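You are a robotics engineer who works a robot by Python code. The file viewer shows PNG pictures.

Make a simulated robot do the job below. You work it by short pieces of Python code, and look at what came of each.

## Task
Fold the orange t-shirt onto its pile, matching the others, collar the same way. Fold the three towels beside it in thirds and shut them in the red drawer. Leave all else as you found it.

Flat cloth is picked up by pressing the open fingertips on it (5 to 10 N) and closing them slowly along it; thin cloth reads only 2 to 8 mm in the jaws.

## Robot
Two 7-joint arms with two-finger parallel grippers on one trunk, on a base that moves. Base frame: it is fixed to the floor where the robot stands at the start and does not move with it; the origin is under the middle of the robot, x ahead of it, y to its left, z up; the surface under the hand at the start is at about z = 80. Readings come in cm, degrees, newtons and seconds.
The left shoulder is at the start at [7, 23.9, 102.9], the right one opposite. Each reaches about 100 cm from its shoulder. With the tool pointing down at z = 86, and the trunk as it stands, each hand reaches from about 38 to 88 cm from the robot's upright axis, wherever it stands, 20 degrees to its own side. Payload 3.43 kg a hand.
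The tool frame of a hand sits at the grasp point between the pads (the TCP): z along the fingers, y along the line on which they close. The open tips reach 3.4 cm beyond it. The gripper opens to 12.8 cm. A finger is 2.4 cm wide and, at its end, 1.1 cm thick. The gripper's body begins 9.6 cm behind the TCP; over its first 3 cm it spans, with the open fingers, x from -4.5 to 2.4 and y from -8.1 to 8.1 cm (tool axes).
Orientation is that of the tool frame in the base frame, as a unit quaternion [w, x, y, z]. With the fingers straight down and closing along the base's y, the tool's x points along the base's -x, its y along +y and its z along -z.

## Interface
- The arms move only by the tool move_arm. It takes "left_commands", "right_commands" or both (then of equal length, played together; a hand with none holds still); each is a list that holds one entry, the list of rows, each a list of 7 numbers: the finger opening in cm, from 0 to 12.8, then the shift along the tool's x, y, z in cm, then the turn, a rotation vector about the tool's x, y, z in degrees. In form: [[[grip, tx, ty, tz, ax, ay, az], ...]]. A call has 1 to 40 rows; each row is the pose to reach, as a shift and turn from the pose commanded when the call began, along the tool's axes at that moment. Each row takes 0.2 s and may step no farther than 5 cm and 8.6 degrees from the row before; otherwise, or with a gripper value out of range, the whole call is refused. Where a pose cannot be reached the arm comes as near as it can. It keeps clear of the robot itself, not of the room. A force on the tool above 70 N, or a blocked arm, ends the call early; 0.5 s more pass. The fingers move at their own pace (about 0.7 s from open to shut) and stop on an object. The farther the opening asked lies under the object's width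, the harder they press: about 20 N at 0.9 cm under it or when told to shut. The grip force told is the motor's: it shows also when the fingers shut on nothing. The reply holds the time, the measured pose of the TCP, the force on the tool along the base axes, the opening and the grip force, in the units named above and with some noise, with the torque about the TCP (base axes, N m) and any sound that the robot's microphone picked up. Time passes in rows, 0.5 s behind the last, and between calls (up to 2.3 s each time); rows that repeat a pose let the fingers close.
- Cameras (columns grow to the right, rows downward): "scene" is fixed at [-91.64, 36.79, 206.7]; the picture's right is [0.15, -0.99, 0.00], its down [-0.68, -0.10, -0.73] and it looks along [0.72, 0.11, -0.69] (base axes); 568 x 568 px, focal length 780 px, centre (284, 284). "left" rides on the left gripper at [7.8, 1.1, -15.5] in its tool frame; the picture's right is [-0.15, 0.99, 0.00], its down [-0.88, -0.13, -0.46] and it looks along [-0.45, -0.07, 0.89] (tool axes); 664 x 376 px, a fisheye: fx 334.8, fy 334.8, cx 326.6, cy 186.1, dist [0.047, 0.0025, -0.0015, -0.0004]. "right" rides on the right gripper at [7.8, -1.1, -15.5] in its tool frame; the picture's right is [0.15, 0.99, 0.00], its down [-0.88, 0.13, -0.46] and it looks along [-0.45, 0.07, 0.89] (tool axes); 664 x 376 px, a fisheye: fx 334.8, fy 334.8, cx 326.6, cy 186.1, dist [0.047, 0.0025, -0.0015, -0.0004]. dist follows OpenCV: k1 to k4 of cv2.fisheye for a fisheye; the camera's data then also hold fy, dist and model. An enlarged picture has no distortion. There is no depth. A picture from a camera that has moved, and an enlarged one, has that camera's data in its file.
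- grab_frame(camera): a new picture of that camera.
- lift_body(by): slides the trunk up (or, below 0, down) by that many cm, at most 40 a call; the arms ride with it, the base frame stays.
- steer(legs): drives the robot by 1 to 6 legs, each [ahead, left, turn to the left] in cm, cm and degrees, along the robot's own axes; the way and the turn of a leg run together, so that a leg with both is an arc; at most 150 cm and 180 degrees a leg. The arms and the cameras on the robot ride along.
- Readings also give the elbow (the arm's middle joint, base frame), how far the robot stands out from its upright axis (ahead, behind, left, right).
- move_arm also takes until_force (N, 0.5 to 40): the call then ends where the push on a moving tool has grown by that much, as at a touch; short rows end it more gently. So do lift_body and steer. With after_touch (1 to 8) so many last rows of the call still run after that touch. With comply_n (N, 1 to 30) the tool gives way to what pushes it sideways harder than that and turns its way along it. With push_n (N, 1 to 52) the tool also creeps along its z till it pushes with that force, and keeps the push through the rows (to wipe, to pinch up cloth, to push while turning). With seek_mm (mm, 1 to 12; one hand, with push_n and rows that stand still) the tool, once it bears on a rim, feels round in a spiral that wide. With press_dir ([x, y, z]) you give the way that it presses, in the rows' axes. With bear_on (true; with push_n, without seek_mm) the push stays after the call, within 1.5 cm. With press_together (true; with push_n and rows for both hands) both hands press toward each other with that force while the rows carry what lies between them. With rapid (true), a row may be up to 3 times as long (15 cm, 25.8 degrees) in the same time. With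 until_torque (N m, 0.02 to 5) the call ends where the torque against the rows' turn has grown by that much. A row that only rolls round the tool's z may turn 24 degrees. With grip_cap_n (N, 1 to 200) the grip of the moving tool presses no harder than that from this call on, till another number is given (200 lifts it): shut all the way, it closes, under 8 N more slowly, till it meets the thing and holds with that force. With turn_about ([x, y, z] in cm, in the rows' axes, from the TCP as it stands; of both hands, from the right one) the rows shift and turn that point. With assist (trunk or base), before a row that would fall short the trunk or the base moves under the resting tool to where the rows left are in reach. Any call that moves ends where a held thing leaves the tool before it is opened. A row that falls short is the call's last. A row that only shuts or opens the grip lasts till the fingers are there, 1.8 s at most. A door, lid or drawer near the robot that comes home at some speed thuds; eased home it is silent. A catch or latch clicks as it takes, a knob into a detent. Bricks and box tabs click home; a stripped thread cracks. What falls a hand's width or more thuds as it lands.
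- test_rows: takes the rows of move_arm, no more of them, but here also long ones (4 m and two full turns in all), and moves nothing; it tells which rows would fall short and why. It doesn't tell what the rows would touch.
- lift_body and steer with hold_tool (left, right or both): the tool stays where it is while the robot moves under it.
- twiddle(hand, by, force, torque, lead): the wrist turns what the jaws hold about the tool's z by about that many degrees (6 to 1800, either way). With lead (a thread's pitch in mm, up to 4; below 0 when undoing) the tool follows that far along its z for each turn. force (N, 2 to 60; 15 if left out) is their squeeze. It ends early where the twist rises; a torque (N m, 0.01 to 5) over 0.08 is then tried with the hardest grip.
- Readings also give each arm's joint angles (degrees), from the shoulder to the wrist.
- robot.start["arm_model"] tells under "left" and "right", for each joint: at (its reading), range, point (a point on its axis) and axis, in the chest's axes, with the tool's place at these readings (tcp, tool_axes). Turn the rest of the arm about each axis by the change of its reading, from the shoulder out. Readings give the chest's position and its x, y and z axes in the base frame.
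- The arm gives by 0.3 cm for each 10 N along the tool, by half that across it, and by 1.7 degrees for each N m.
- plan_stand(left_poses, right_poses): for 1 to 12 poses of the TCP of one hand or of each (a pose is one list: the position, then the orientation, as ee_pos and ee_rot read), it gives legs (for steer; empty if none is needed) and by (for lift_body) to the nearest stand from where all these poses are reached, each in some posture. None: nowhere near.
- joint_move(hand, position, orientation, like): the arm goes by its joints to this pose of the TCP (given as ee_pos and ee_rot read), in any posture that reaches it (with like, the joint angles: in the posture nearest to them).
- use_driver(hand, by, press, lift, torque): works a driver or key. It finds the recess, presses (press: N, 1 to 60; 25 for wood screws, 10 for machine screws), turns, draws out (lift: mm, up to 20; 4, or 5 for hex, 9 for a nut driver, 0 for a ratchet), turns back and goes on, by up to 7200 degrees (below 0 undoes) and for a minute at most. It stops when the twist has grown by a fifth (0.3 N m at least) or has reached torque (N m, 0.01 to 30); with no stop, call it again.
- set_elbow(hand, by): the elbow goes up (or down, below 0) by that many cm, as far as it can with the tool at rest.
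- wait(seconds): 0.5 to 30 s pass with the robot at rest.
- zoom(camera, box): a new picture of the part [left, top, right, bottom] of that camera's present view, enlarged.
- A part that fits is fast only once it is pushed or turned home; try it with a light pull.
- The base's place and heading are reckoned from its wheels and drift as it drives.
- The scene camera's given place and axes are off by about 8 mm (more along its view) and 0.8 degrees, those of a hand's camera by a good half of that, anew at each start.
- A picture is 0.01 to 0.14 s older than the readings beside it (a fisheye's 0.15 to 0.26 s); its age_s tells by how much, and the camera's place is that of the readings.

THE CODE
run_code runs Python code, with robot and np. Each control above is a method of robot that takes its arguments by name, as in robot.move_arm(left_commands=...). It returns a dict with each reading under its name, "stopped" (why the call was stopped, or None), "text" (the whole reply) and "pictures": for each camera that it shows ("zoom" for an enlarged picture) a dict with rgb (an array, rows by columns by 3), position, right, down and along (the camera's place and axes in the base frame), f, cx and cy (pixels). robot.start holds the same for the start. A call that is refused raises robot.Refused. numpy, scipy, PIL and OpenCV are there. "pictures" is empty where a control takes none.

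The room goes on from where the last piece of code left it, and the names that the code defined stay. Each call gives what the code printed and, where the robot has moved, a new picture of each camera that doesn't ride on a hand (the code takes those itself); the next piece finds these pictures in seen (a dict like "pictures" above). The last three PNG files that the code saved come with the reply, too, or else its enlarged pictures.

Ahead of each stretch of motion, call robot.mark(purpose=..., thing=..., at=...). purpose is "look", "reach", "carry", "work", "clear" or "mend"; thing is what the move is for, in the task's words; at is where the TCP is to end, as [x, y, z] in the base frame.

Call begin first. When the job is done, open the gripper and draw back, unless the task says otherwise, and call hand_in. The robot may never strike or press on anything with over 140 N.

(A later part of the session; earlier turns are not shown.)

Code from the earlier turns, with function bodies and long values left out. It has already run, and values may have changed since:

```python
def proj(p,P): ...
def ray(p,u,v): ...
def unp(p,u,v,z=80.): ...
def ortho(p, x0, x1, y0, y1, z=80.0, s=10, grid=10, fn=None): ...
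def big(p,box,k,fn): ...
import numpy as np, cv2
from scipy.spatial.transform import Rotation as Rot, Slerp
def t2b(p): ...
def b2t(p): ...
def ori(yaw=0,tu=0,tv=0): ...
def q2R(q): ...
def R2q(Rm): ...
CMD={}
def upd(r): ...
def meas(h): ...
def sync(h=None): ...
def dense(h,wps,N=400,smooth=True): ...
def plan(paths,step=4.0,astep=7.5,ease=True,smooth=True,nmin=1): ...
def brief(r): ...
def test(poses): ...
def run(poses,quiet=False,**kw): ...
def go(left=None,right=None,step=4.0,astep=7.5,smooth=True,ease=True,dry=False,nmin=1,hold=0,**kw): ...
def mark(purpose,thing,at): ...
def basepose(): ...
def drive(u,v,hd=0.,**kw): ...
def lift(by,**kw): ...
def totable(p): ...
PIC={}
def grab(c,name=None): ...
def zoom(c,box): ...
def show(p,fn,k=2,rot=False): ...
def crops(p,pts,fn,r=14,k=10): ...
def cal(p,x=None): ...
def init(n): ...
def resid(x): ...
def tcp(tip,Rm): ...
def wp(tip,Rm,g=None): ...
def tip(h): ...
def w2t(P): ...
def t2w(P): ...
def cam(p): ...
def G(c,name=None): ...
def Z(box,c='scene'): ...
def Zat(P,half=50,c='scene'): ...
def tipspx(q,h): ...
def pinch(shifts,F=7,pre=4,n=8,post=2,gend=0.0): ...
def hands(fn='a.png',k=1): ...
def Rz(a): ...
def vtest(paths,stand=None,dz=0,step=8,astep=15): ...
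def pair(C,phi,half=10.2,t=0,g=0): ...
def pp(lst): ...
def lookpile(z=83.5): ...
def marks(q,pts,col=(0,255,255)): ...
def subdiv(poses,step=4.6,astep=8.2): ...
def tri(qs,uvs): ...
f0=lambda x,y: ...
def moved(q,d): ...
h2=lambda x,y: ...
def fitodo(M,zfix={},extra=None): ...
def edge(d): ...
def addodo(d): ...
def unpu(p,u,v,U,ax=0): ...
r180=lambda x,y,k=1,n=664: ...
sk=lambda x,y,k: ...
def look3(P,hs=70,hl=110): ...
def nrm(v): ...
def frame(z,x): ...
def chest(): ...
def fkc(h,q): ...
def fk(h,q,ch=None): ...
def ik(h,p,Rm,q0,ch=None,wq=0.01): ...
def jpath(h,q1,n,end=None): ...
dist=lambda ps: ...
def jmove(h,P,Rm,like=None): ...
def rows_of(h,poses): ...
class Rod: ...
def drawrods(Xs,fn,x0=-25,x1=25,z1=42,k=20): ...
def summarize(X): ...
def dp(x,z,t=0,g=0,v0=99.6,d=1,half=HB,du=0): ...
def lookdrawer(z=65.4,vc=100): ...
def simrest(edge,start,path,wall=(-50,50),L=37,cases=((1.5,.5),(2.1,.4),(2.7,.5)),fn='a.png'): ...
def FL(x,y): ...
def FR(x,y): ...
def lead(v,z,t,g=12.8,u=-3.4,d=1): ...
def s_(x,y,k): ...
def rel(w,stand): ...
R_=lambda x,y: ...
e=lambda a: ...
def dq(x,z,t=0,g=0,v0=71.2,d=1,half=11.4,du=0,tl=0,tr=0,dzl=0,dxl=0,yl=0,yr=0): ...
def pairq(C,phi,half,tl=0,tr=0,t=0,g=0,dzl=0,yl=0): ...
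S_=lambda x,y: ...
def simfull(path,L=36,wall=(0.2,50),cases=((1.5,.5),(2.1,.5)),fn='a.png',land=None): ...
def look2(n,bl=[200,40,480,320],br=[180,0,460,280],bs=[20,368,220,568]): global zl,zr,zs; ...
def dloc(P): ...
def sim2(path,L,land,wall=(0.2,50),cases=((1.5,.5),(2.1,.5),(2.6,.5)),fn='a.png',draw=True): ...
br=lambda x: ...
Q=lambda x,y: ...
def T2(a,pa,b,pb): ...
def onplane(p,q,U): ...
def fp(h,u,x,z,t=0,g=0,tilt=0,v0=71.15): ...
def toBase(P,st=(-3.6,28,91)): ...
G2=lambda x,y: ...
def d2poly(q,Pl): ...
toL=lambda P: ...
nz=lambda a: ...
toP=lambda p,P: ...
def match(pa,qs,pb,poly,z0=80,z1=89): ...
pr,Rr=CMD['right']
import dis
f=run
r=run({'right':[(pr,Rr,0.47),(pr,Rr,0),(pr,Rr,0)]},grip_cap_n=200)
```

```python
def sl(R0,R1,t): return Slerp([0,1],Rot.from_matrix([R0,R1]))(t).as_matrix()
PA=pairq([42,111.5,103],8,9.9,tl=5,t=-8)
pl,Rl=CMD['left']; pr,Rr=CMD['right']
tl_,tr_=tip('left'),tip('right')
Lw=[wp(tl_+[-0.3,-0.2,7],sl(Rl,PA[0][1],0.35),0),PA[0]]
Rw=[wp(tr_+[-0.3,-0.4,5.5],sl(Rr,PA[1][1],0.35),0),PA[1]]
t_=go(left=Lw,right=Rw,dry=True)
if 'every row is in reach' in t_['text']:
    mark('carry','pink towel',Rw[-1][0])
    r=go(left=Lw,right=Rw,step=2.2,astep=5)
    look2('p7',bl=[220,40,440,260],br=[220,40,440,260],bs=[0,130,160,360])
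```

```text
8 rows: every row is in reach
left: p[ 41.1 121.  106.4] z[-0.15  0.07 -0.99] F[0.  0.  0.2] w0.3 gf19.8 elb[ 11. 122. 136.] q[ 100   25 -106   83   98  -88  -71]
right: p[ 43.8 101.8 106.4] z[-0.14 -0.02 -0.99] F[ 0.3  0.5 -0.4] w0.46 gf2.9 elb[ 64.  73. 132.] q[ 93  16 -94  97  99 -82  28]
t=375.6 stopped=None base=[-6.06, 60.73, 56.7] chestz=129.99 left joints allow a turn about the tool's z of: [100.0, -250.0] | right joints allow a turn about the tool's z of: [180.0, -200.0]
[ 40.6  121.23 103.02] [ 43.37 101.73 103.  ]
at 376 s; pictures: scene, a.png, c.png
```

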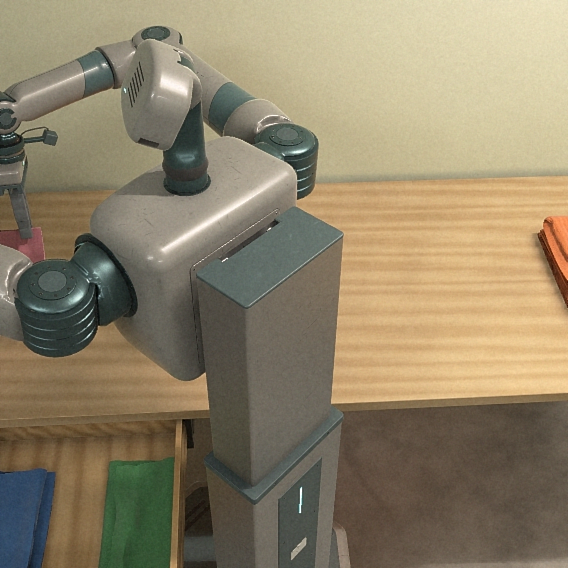

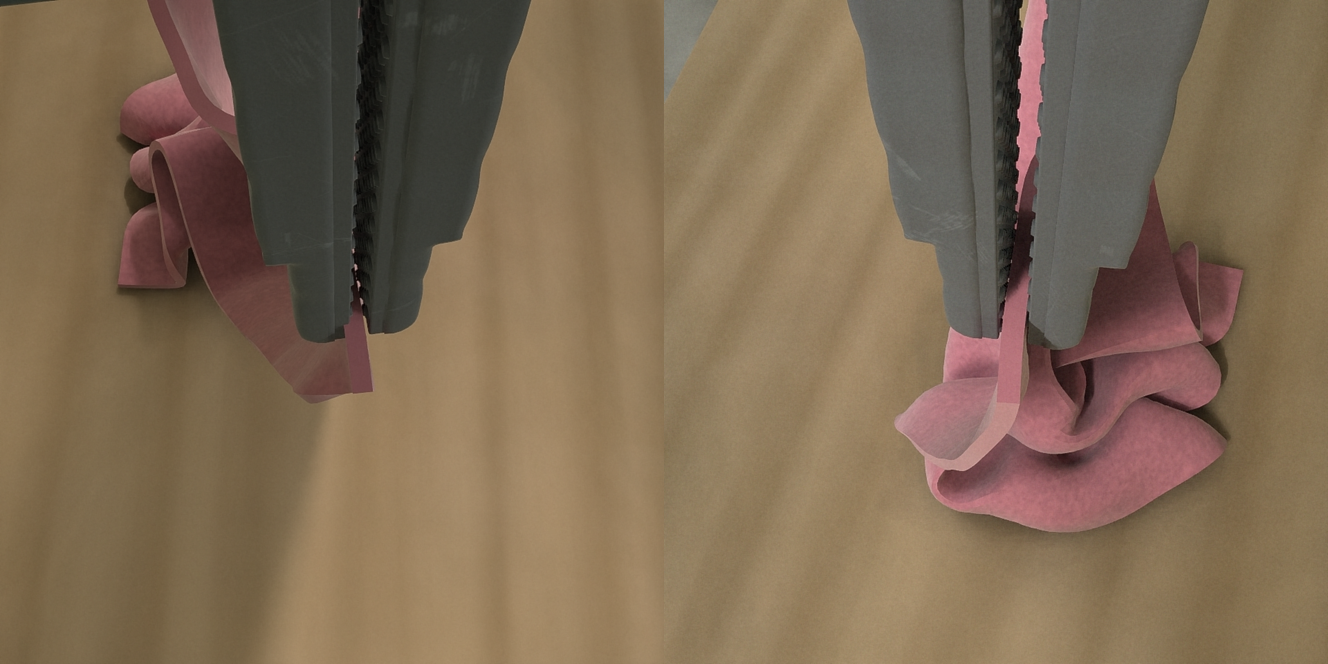

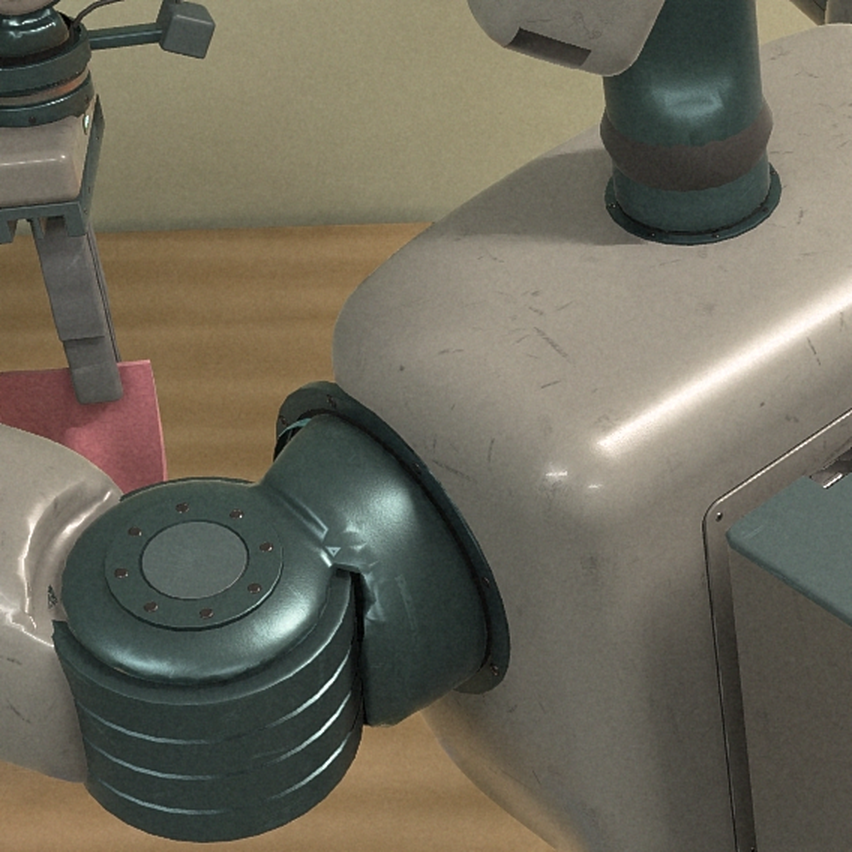

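```python
Wd=pp([pairq([42.5,108,116],22,10.3,tl=5,t=-3),pairq([43,101,126],38,10.6,tl=5),pairq([43,97.6,128],45.2,10.7,tl=5)])
t_=go(**Wd,dry=True)
if 'every row is in reach' in t_['text']:
    mark('carry','pink towel',Wd['right'][-1][0])
    r=go(**Wd,step=2.2,astep=5,hold=2)
    look2('p8',bl=[220,40,440,260],br=[220,40,440,260],bs=[0,60,200,330])
```

```text
9 rows: every row is in reach
left: p[ 35.6 104.8 131.4] z[-0.06  0.06 -1.  ] F[ 0.4 -0.1 -0.2] w0.3 gf19.7 elb[  6. 117. 152.] q[125  26 -97 103 120 -96 -15]
right: p[ 50.6  90.  131.3] z[-0.  0. -1.] F[-0.3  0.2  0.2] w0.46 gf2.9 elb[ 66.  61. 147.] q[ 115   30  -84  104  116 -102  -11]
t=380.2 stopped=None base=[-6.06, 60.73, 56.7] chestz=130.13 left joints allow a turn about the tool's z of: [160.0, -220.0] | right joints allow a turn about the tool's z of: [220.0, -160.0]
[ 35.37 104.97 127.96] [ 50.62  90.02 127.9 ]
at 381 s; pictures: scene, a.png, c.png
```

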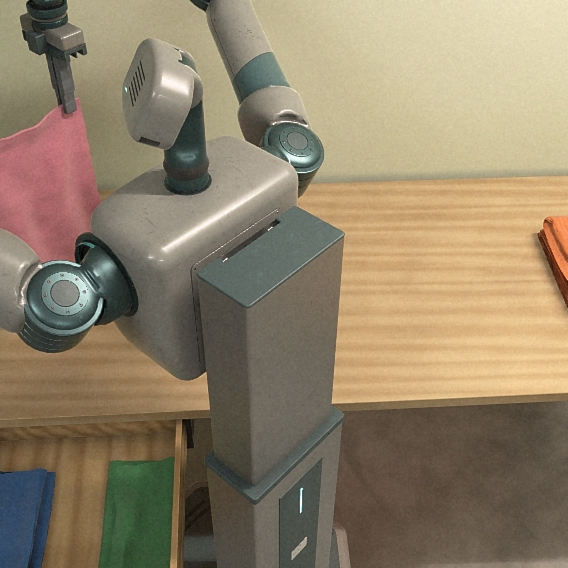

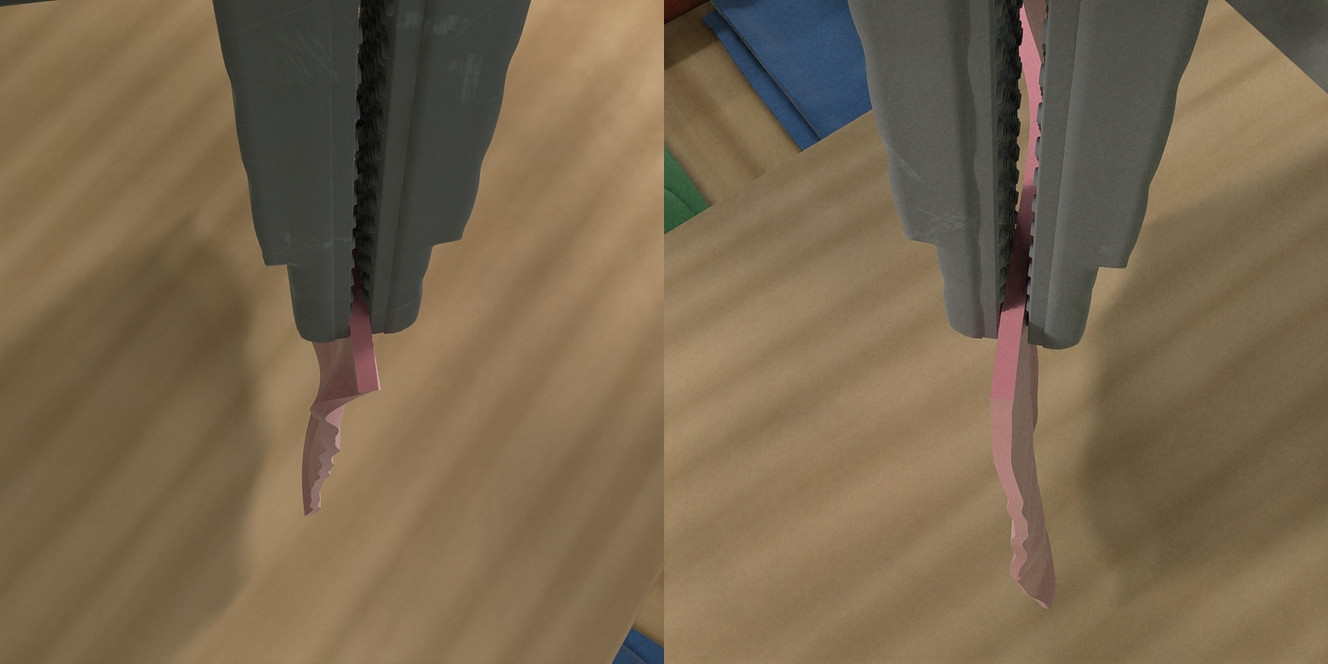

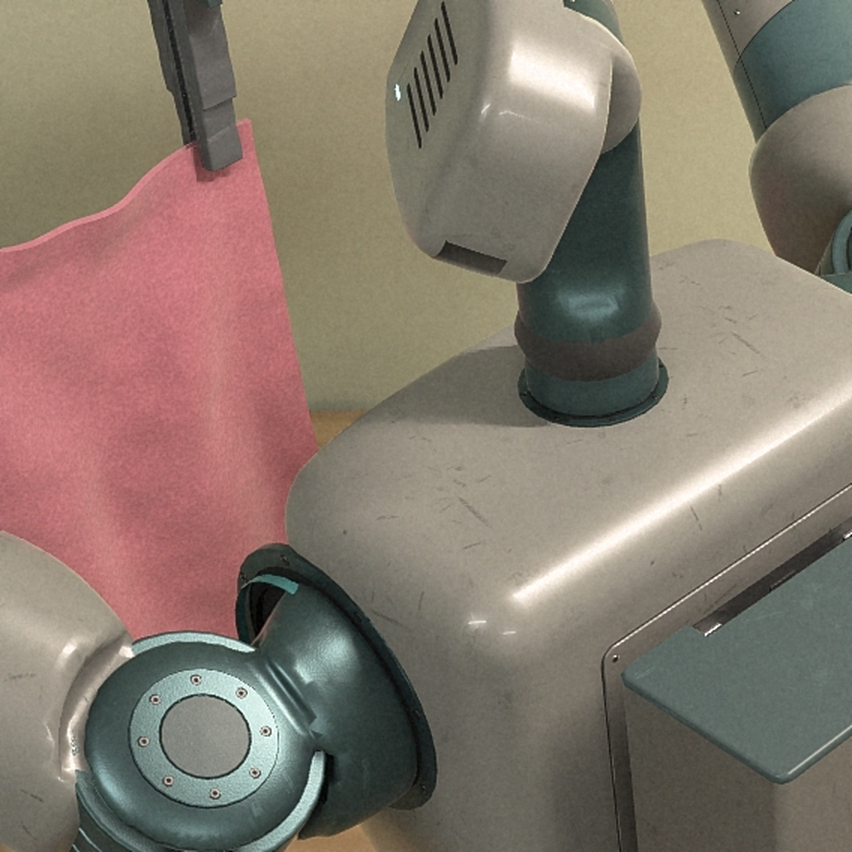

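```python
mark('carry','pink towel',[7.5,92,131.3])
r=drive(-2.6,39.5,91)
l,rr=lookdrawer(66.0,92)
zs=Z([0,150,330,568]); PIC['p9S']=zs; show(zs,'b.png',1.7)
PIC['p9L']=l; PIC['p9R']=rr
```

```text
left: p[-13.5  90.8 131.4] z[-0.09  0.   -1.  ] F[ 0.2 -0.  -0.2] w0.3 gf20.5 elb[-43.  79. 152.] q[125  26 -97 103 120 -96 -15]
right: p[  7.6  91.1 131.4] z[-0.  0. -1.] F[-0.6  0.  -0.4] w0.46 gf3.0 elb[ 39.  81. 147.] q[ 115   30  -84  104  116 -102  -11]
t=383.9 stopped=None base=[-10.75, 37.85, 102.1] chestz=130.13 
base(table) [-3.  39.2 90.6]
at 385 s; pictures: scene, a.png, c.png, b.png
```

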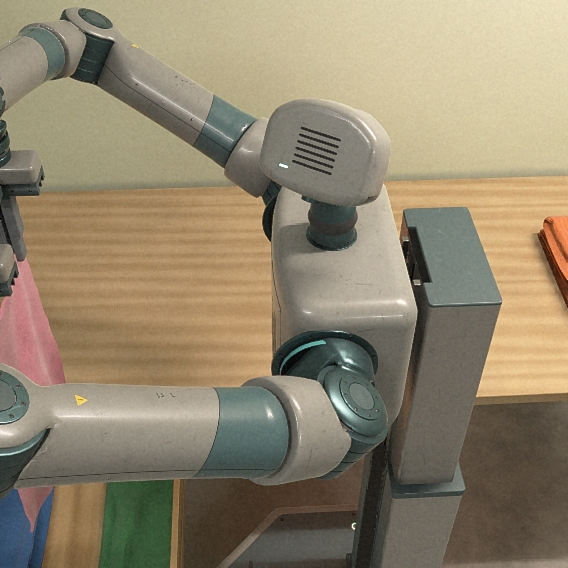

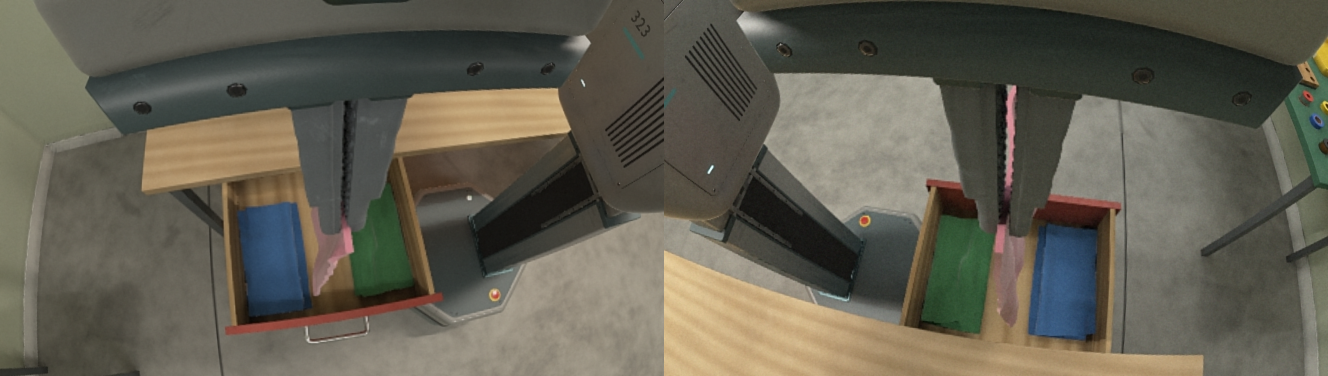

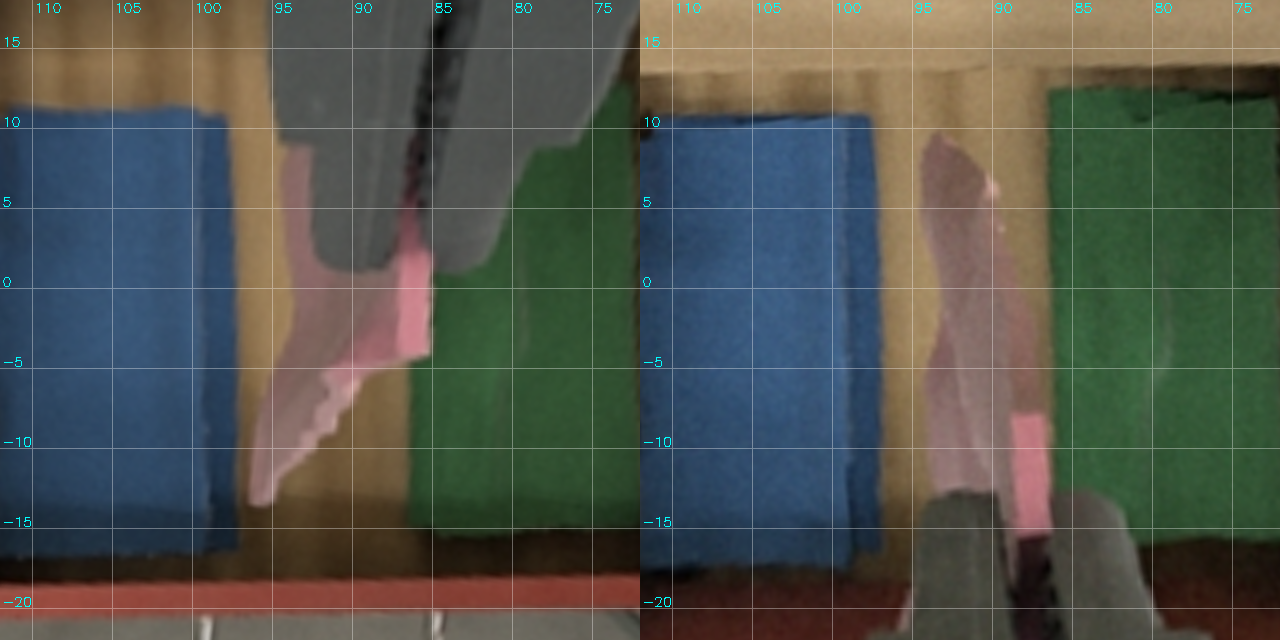

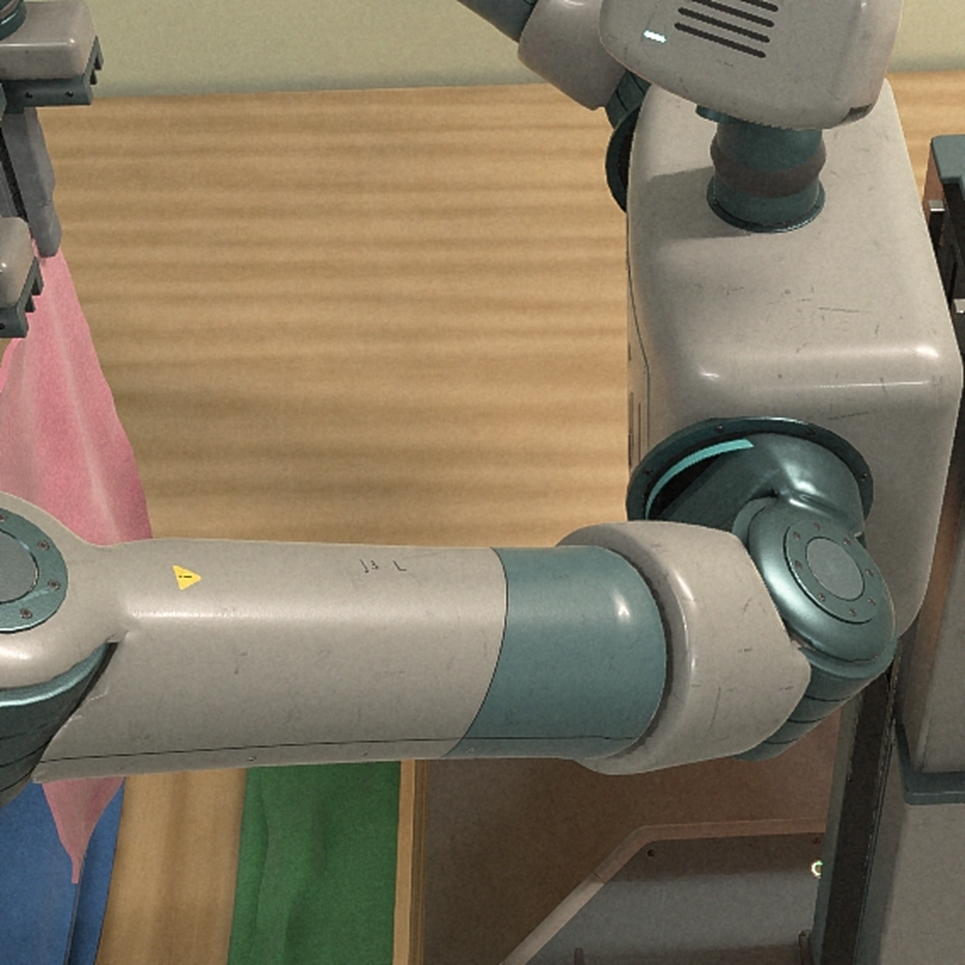

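```python
zl=Z([205,20,455,270],'left'); zr=Z([190,0,440,220],'right'); zs=Z([0,440,200,568])
PIC['p9Lz']=zl; PIC['p9Rz']=zr; PIC['p9Sz']=zs
show(zl,'a.png',1.5,True); show(zr,'b.png',1.5,True); show(zs,'c.png',1.5)
```

```text
at 387 s; pictures: a.png, b.png, c.png
```

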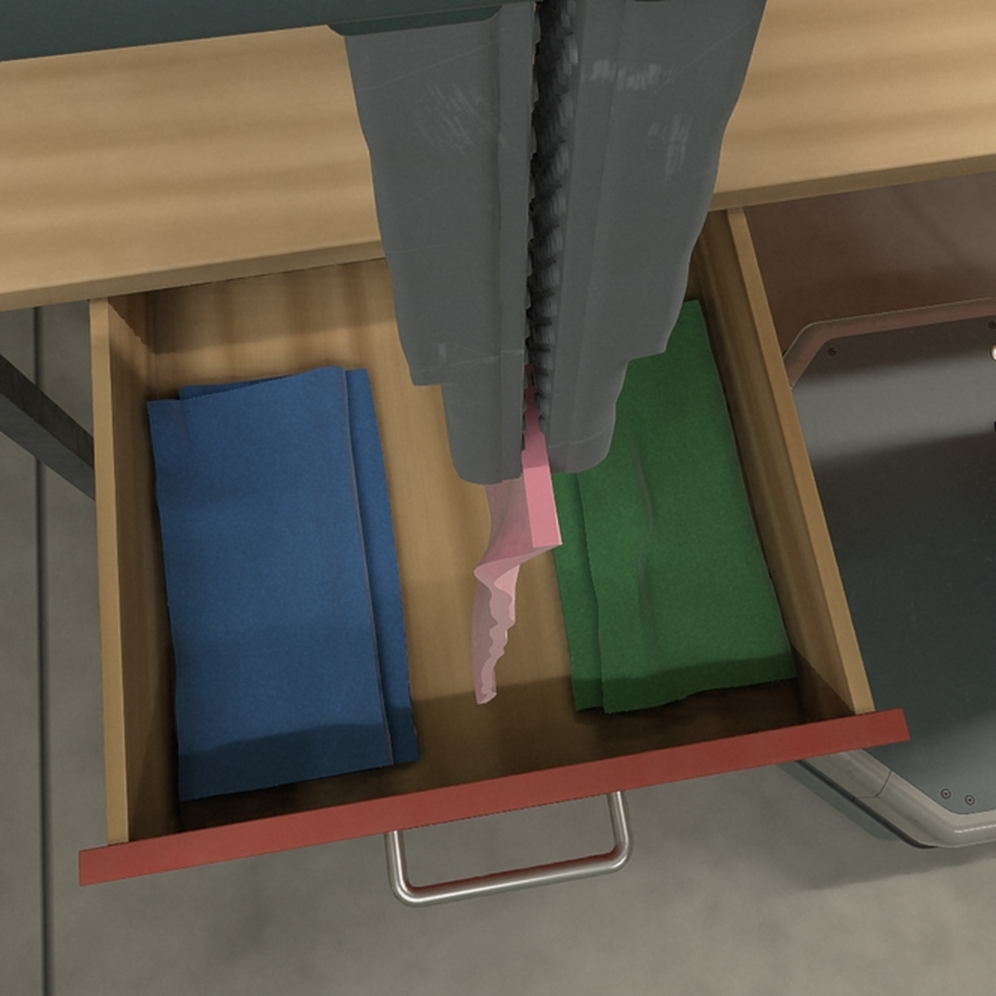

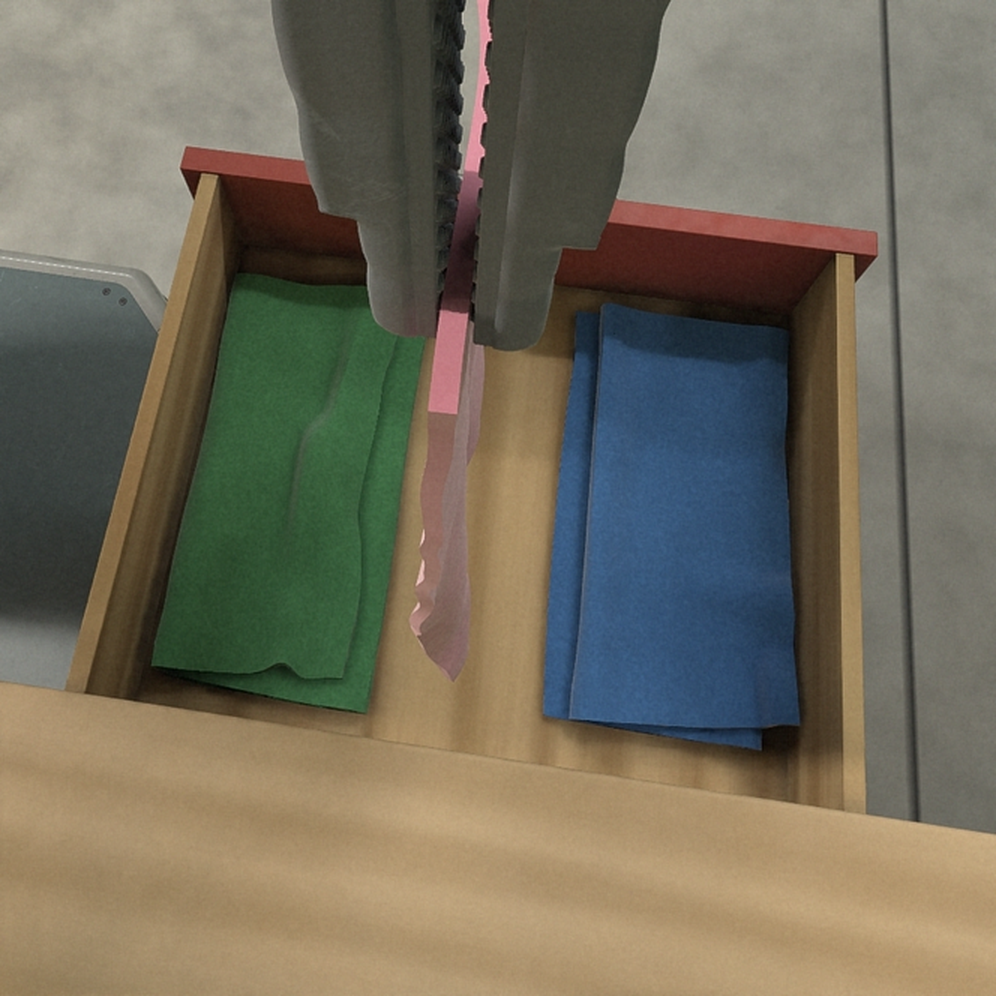

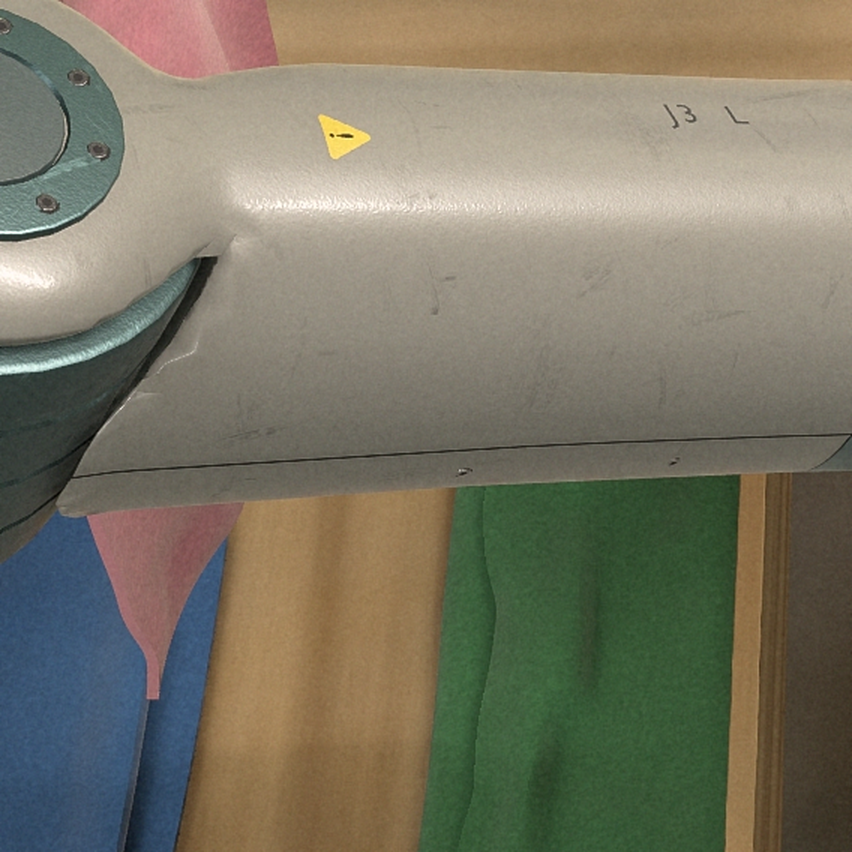

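```python
for n,a,b in [('blueT',(367,369),(544,716)),('blueP',(419,760),(577,311)),('panelfar',(79,851),(877,255)),('wallfar',(128,843),(836,253)),('wallnear',(857,714),(218,175)),('bluetopT',(147,402),(799,725)),('bluetopP',(179,800),(788,327)),('greenT',(697,300),(152,665))]:
    P,e=tri([zl,zr],[R_(*a),R_(*b)]); print(n,P.round(2),dloc(P),round(e,2))
print('green fold1',dloc(unp(zl,*R_(576,710),66)),dloc(unp(zr,*R_(365,712),66)),dloc(unp(zr,*R_(422,340),66)))
print('green top',dloc(unp(zl,*R_(605,712),66.5)),dloc(unp(zr,*R_(343,679),66.5)),dloc(unp(zr,*R_(358,510),66.5)))
print('blue fold2',dloc(unp(zl,*R_(393,763),66.6)),dloc(unp(zr,*R_(569,718),66.6)))
print('table edge',unp(zr,*R_(0,682),80.05),unp(zr,*R_(990,832),80.05))
print('scene green fold1',dloc(unp(zs,*S_(455,492),66)),dloc(unp(zs,*S_(421,845),66)),'blue edge',dloc(unp(zs,*S_(226,545),65.4)),dloc(unp(zs,*S_(178,845),65.4)))
sc=G('scene'); z4=Z([40,395,100,455]); a=z4['rgb'].astype(float).mean(2)[:,284]; 
g_=np.diff(a); idx=np.argsort(g_)[:6]; print([(int(i),unp(z4,284,i+.5,80.05).round(2)) for i in sorted(idx)])
for z in (84,86,88,90): print(z,unp(zl,*R_(485,702),z).round(2),unp(zs,*S_(153,699),z).round(2),unp(zr,*R_(454,682),z).round(2))
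print(tip('left'),tip('right'))
```

```text
blueT [10.87 97.69 65.99] [10.97 26.27  0.99] 0.25
blueP [-16.42  96.97  66.22] [-16.33  26.08   1.22] 0.26
panelfar [-18.87 115.11  77.25] [-18.42  44.26  12.25] 0.21
wallfar [-18.84 112.62  76.77] [-18.44  41.77  11.77] 0.2
wallnear [-18.04  71.46  77.21] [-18.43   0.6   12.21] 0.23
bluetopT [  9.22 112.67  69.6 ] [ 9.61 41.28  4.6 ] 0.3
bluetopP [-16.69 111.82  68.3 ] [-16.31  40.93   3.3 ] 0.28
greenT [11.87 73.15 68.5 ] [11.51  1.72  3.5 ] 0.29
green fold1 [-14.93  15.76   1.  ] [12.26 14.81  1.  ] [-12.66  14.83   1.  ]
green top [-15.39  13.95   1.5 ] [10.58 13.15  1.5 ] [ 0.06 12.31  1.5 ]
blue fold2 [-16.25  27.99   1.6 ] [10.91 27.54  1.6 ]
table edge [14.43097773 68.03008159 80.05      ] [ 13.49803899 119.0594128   80.05      ]
scene green fold1 [ 7.41 15.13  1.  ] [-10.68  14.91   1.  ] blue edge [ 5.55 25.93  0.4 ] [-9.67 25.86  0.4 ]
[(194, array([14.51, 92.53, 80.05])), (195, array([14.48, 92.53, 80.05])), (206, array([14.19, 92.49, 80.05])), (207, array([14.17, 92.48, 80.05])), (208, array([14.14, 92.48, 80.05])), (215, array([13.95, 92.45, 80.05]))]
84 [-14.92  92.47  84.  ] [-13.12  93.53  84.  ] [11.05 91.67 84.  ]
86 [-15.08  92.46  86.  ] [-14.26  92.91  86.  ] [11.19 91.68 86.  ]
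88 [-15.24  92.45  88.  ] [-15.4   92.29  88.  ] [11.34 91.69 88.  ]
90 [-15.4   92.44  90.  ] [-16.54  91.67  90.  ] [11.48 91.71 90.  ]
[-13.81776024  90.86523489 128.02318967] [  7.61313529  91.07663708 128.02001359]
at 388 s; pictures: 620_zoom.png
```

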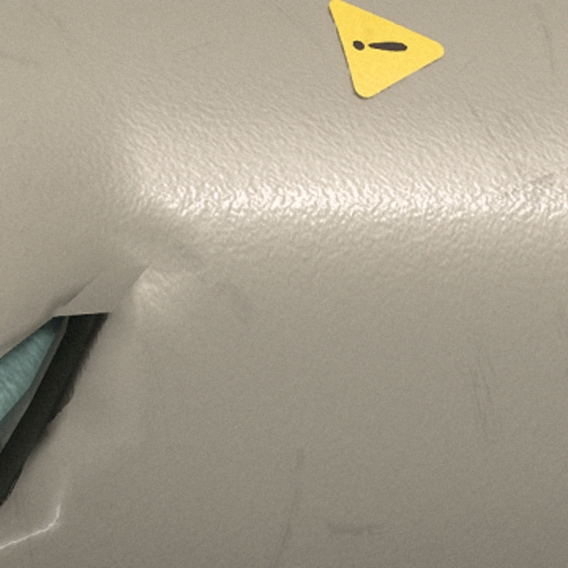

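```python
land=[(1.2,40.8,0),(3.4,38.8,0),(7,35.8,0),(8.5,33.5,0)]
# x counted from 14.0 in the drawer: edge at 15.3 -> 1.3 ; fold1 13.8 ; fold2 0.2 ; top edge 13.8
sim2([(12.7,31.5,0),(14.2,29.3,0),(12.7,26.8,0),(7,22.2,0),(0.6,17.2,0),(0.2,14.6,0),(2.6,12,0),(7.5,8,0),(11.3,3.6,0)],40.3,land,wall=(-50,50),cases=((1.5,.8),(2.1,.8),(2.7,.8)))
```

```text
1.5 0.8 edge0 0.8 bottom edge 0.7  fold1 13.8 (s=13)  fold2 -0.9 (s=29)  hand 2.6 height 12.0 | bottom edge 0.8  fold1 13.8 (s=13)  fold2 0.5 (s=27)  hand 11.3 height 3.6
2.1 0.8 edge0 0.7 bottom edge 0.6  fold1 13.3 (s=13)  fold2 -1.4 (s=29)  hand 2.6 height 12.0 | bottom edge 0.7  fold1 13.4 (s=13)  fold2 0.4 (s=27)  hand 11.3 height 3.6
2.7 0.8 edge0 0.7 bottom edge 0.6  fold1 12.9 (s=13)  fold2 -1.8 (s=30)  hand 2.6 height 12.0 | bottom edge 0.7  fold1 13.2 (s=13)  fold2 0.3 (s=27)  hand 11.3 height 3.6
at 388 s; pictures: t.png, a.png
```

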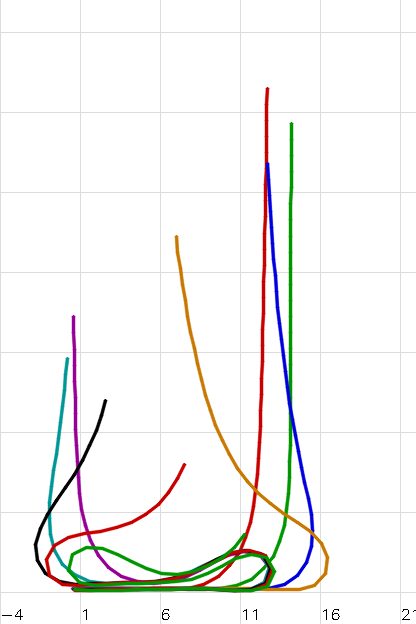

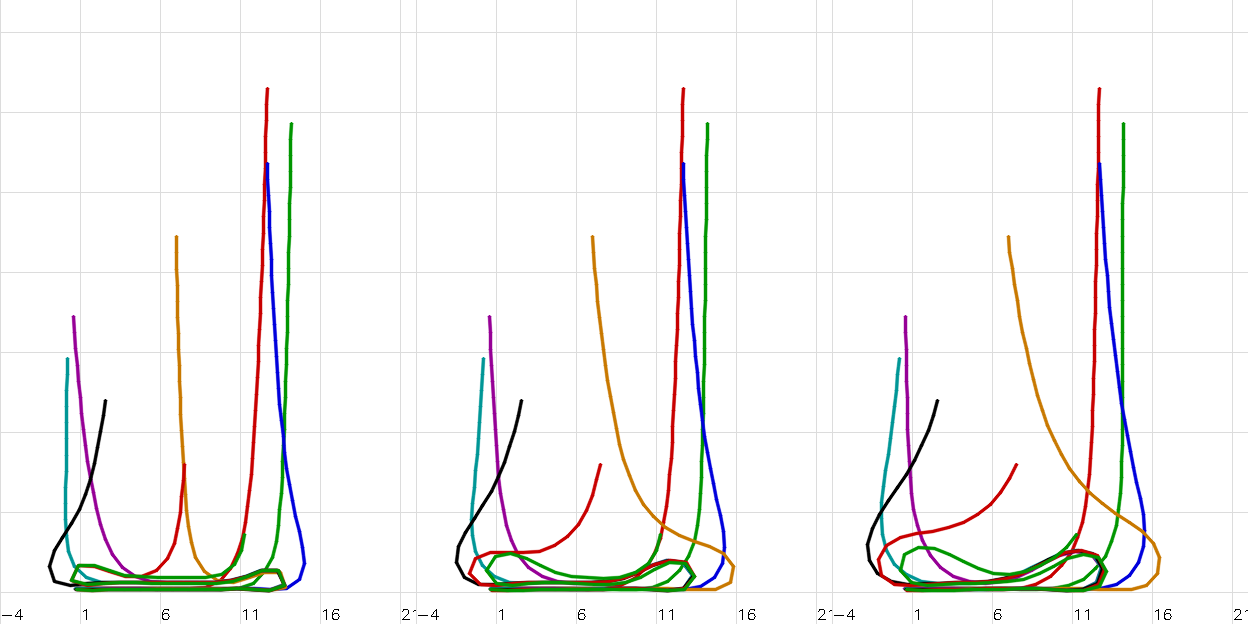

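```python
KP=dict(v0=71.15,d=1,half=10.7,du=0.2,tl=5,dzl=0.5)
Wd=pp([dq(x,z,**KP) for x,z in [(17.0,54),(14.8,46),(14.4,42.8)]])
W2=pp([dq(x,z,**KP) for x,z in [(14.5,41.0),(16.4,39.0),(19.5,36.7),(22.5,33.8)]])
mark('carry','pink towel',Wd['right'][-1][0])
r=go(**Wd,step=1.6,quiet=True)
mark('work','pink towel',W2['right'][-1][0])
r=go(**W2,step=1.0)
look2('p10',bl=[210,30,450,270],br=[220,20,460,260],bs=[0,368,200,568])
```

```text
left: p[-13.4  93.5 102.6] z[-0.09  0.   -1.  ] F[ 0.  -0.4  0.3] w0.3 gf20.6 elb[-42.  85. 137.] q[ 102   25 -112  110   94  -76   -7]
right: p[  7.8  93.9 102.1] z[ 0.  0. -1.] F[-0.9  0.1 -0.2] w0.46 gf2.7 elb[ 40.  85. 130.] q[ 91  31 -98 111  88 -83 -10]
t=394.4 stopped=None base=[-10.74, 37.85, 102.1] chestz=130.2 left joints allow a turn about the tool's z of: [160.0, -180.0] | right joints allow a turn about the tool's z of: [180.0, -160.0]
[-13.65  93.49  99.26] [ 7.77 93.88 98.73]
at 395 s; pictures: scene, a.png, c.png
```

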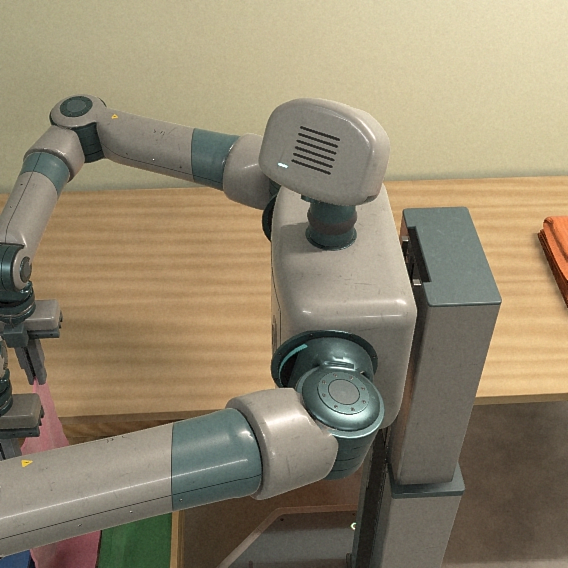

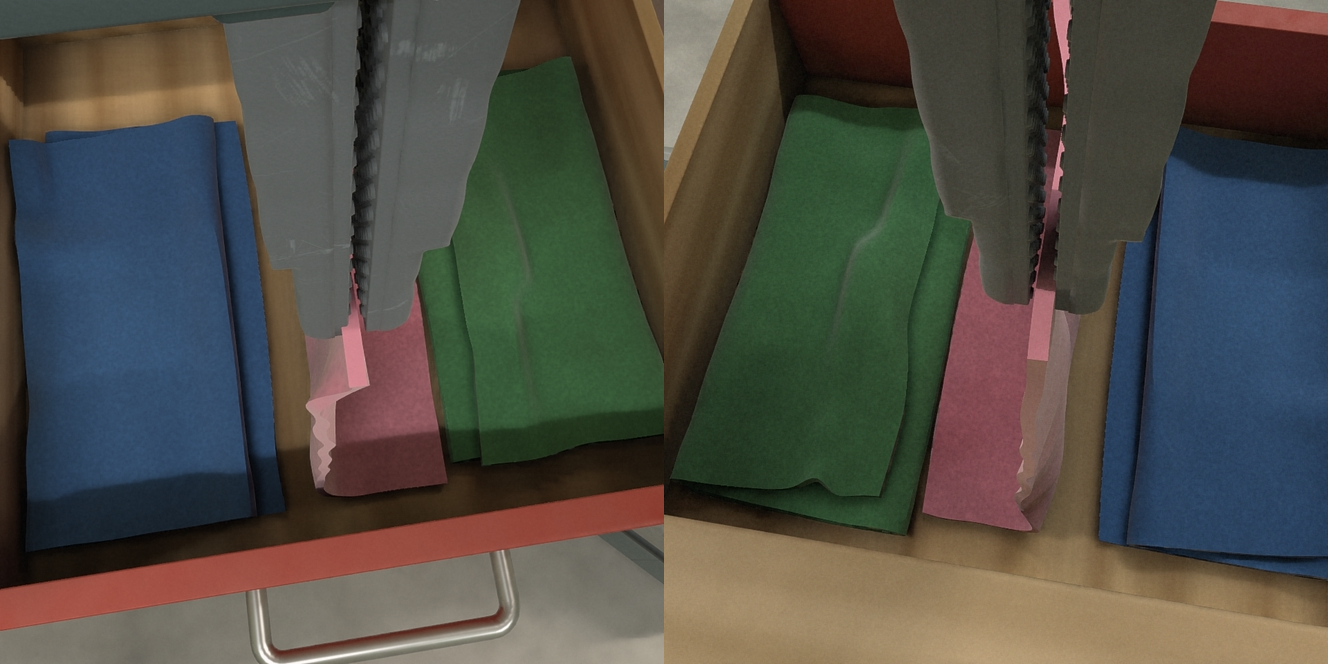

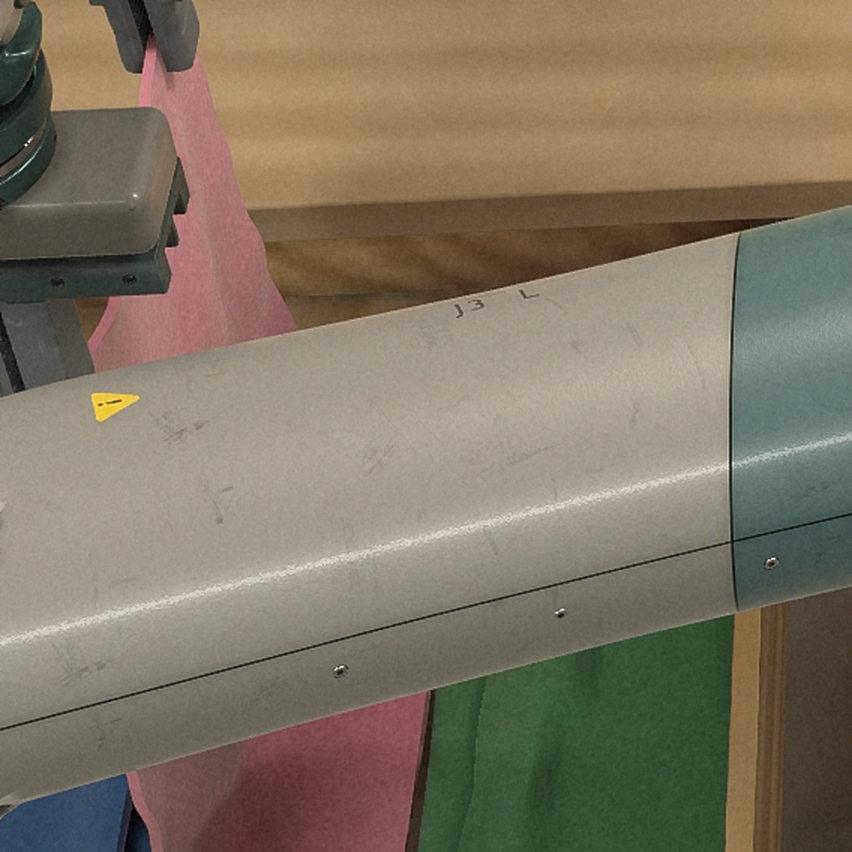

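```python
print('L corner',dloc(unp(zl,*Q(447,484),65.55)),dloc(unp(zl,*Q(415,285),65.55)),'bend',dloc(unp(zl,*Q(335,496),65.8)),dloc(unp(zl,*Q(315,488),67.3)),dloc(unp(zl,*Q(307,400),67.3)))
print('R corner',dloc(unp(zr,*Q(923,513),65.55)),dloc(unp(zr,*Q(973,230),65.55)),'bend',dloc(unp(zr,*Q(1020,529),65.8)),dloc(unp(zr,*Q(1035,528),67.3)),dloc(unp(zr,*Q(1066,430),67.3)))
print('blue fold2',dloc(unp(zl,*Q(256,516),66.6)),dloc(unp(zl,*Q(216,125),66.6)),dloc(unp(zr,*Q(1128,544),66.6)),dloc(unp(zr,*Q(1160,200),66.6)))
print('green fold1',dloc(unp(zl,*Q(449,460),66)),dloc(unp(zr,*Q(907,533),66)))
```

```text
L corner [-16.31  16.37   0.55] [-3.39 15.98  0.55] bend [-16.    23.28   0.8 ] [-15.48  24.41   2.3 ] [-10.27  24.18   2.3 ]
R corner [11.08 15.92  0.55] [-7.3  15.47  0.55] bend [11.12 21.69  0.8 ] [11.07 22.56  2.3 ] [ 5.46 23.57  2.3 ]
blue fold2 [-16.48  28.1    1.6 ] [10.14 27.99  1.6 ] [11.06 27.86  1.6 ] [-10.95  27.88   1.6 ]
green fold1 [-14.96  16.03   1.  ] [12.32 15.31  1.  ]
at 395 s; pictures: none, as the robot has not moved
```

```python
land=[(1.2,40.5,0),(3.4,38.5,0),(7.3,33.8,0)]
pth=[(11.8,32.0,0),(13.5,29.8,0),(12.0,27.3,0),(5.8,22.4,0),(-1.0,17.2,0),(-1.4,14.6,0),(1.2,12,0),(6.4,8,0),(10.3,3.8,0)]
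sim2(pth,40.0,land,wall=(-50,50),cases=((1.5,.8),(2.1,.8),(2.7,.8)))
```

```text
1.5 0.8 edge0 0.8 bottom edge 0.7  fold1 12.7 (s=12)  fold2 -2.2 (s=29)  hand 1.2 height 12.0 | bottom edge 0.8  fold1 12.7 (s=13)  fold2 -1.0 (s=27)  hand 10.3 height 3.8
2.1 0.8 edge0 0.7 bottom edge 0.6  fold1 12.4 (s=12)  fold2 -2.7 (s=29)  hand 1.2 height 12.0 | bottom edge 0.7  fold1 12.4 (s=12)  fold2 -1.1 (s=27)  hand 10.3 height 3.8
2.7 0.8 edge0 0.7 bottom edge 0.6  fold1 12.1 (s=12)  fold2 -2.8 (s=29)  hand 1.2 height 12.0 | bottom edge 0.6  fold1 12.3 (s=12)  fold2 -0.9 (s=27)  hand 10.3 height 3.8
at 395 s; pictures: t.png, a.png
```

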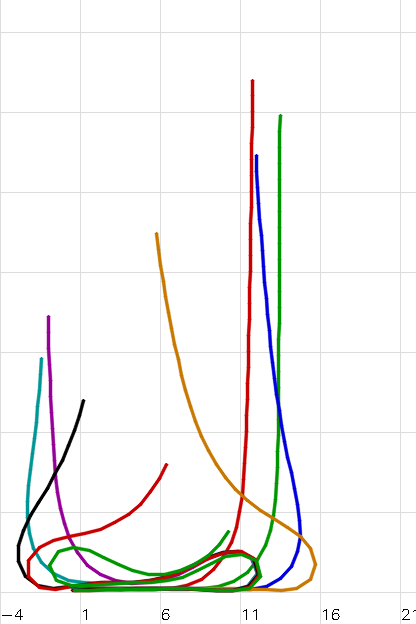

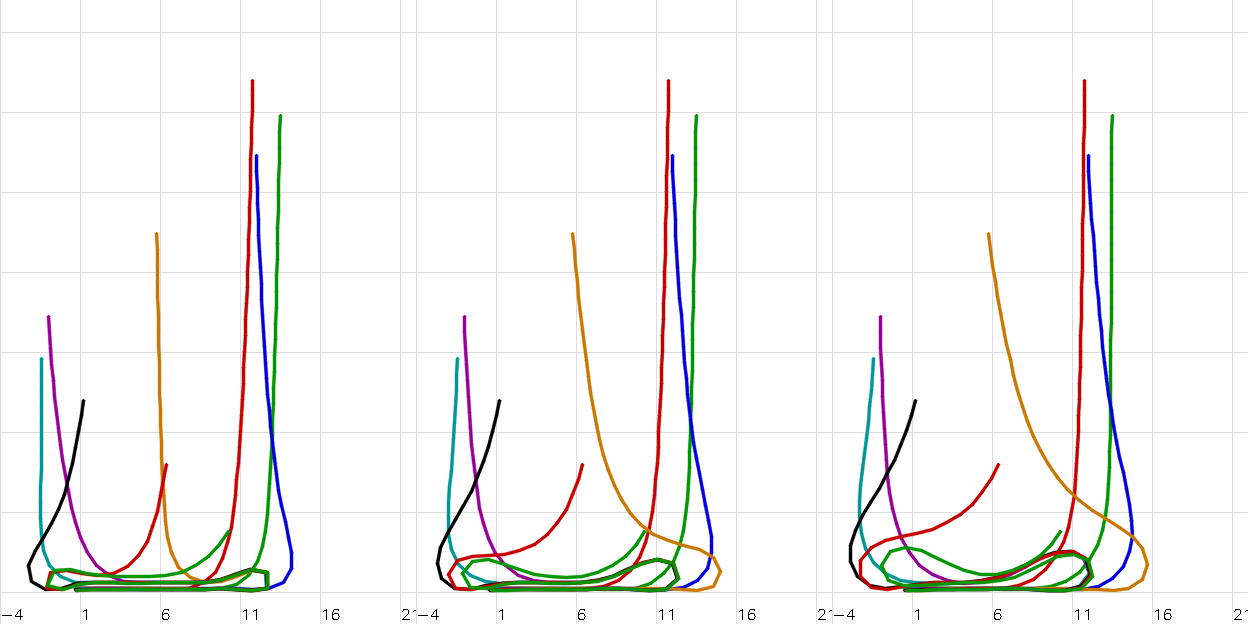

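```python
KP=dict(v0=71.15,d=1,half=10.7,du=0.2,tl=5,dzl=1.1)
Wd=pp([dq(x+15.2,z,**KP) for x,z,_ in pth[:5]])
mark('work','pink towel',Wd['right'][-1][0])
r=go(**Wd,step=1.2)
look2('p11',bl=[200,30,480,310],br=[190,20,470,300],bs=None)
```

```text
left: p[-13.2  85.2  86.6] z[-0.09  0.   -1.  ] F[-0.4  0.2 -0.2] w0.3 gf19.8 elb[-41.  86. 127.] q[  88   22 -121  117   73  -68   10]
right: p[ 8.  85.6 85.5] z[ 0.  0. -1.] F[-0.2  0.1  0.2] w0.46 gf3.4 elb[ 40.  83. 120.] q[  76   31 -108  118   67  -74    1]
t=400.4 stopped=None base=[-10.74, 37.85, 102.1] chestz=130.02 left joints allow a turn about the tool's z of: [190.0, -170.0] | right joints allow a turn about the tool's z of: [200.0, -190.0]
[-13.45  85.19  83.24] [ 7.95 85.58 82.14]
at 400 s; pictures: scene, a.png
```

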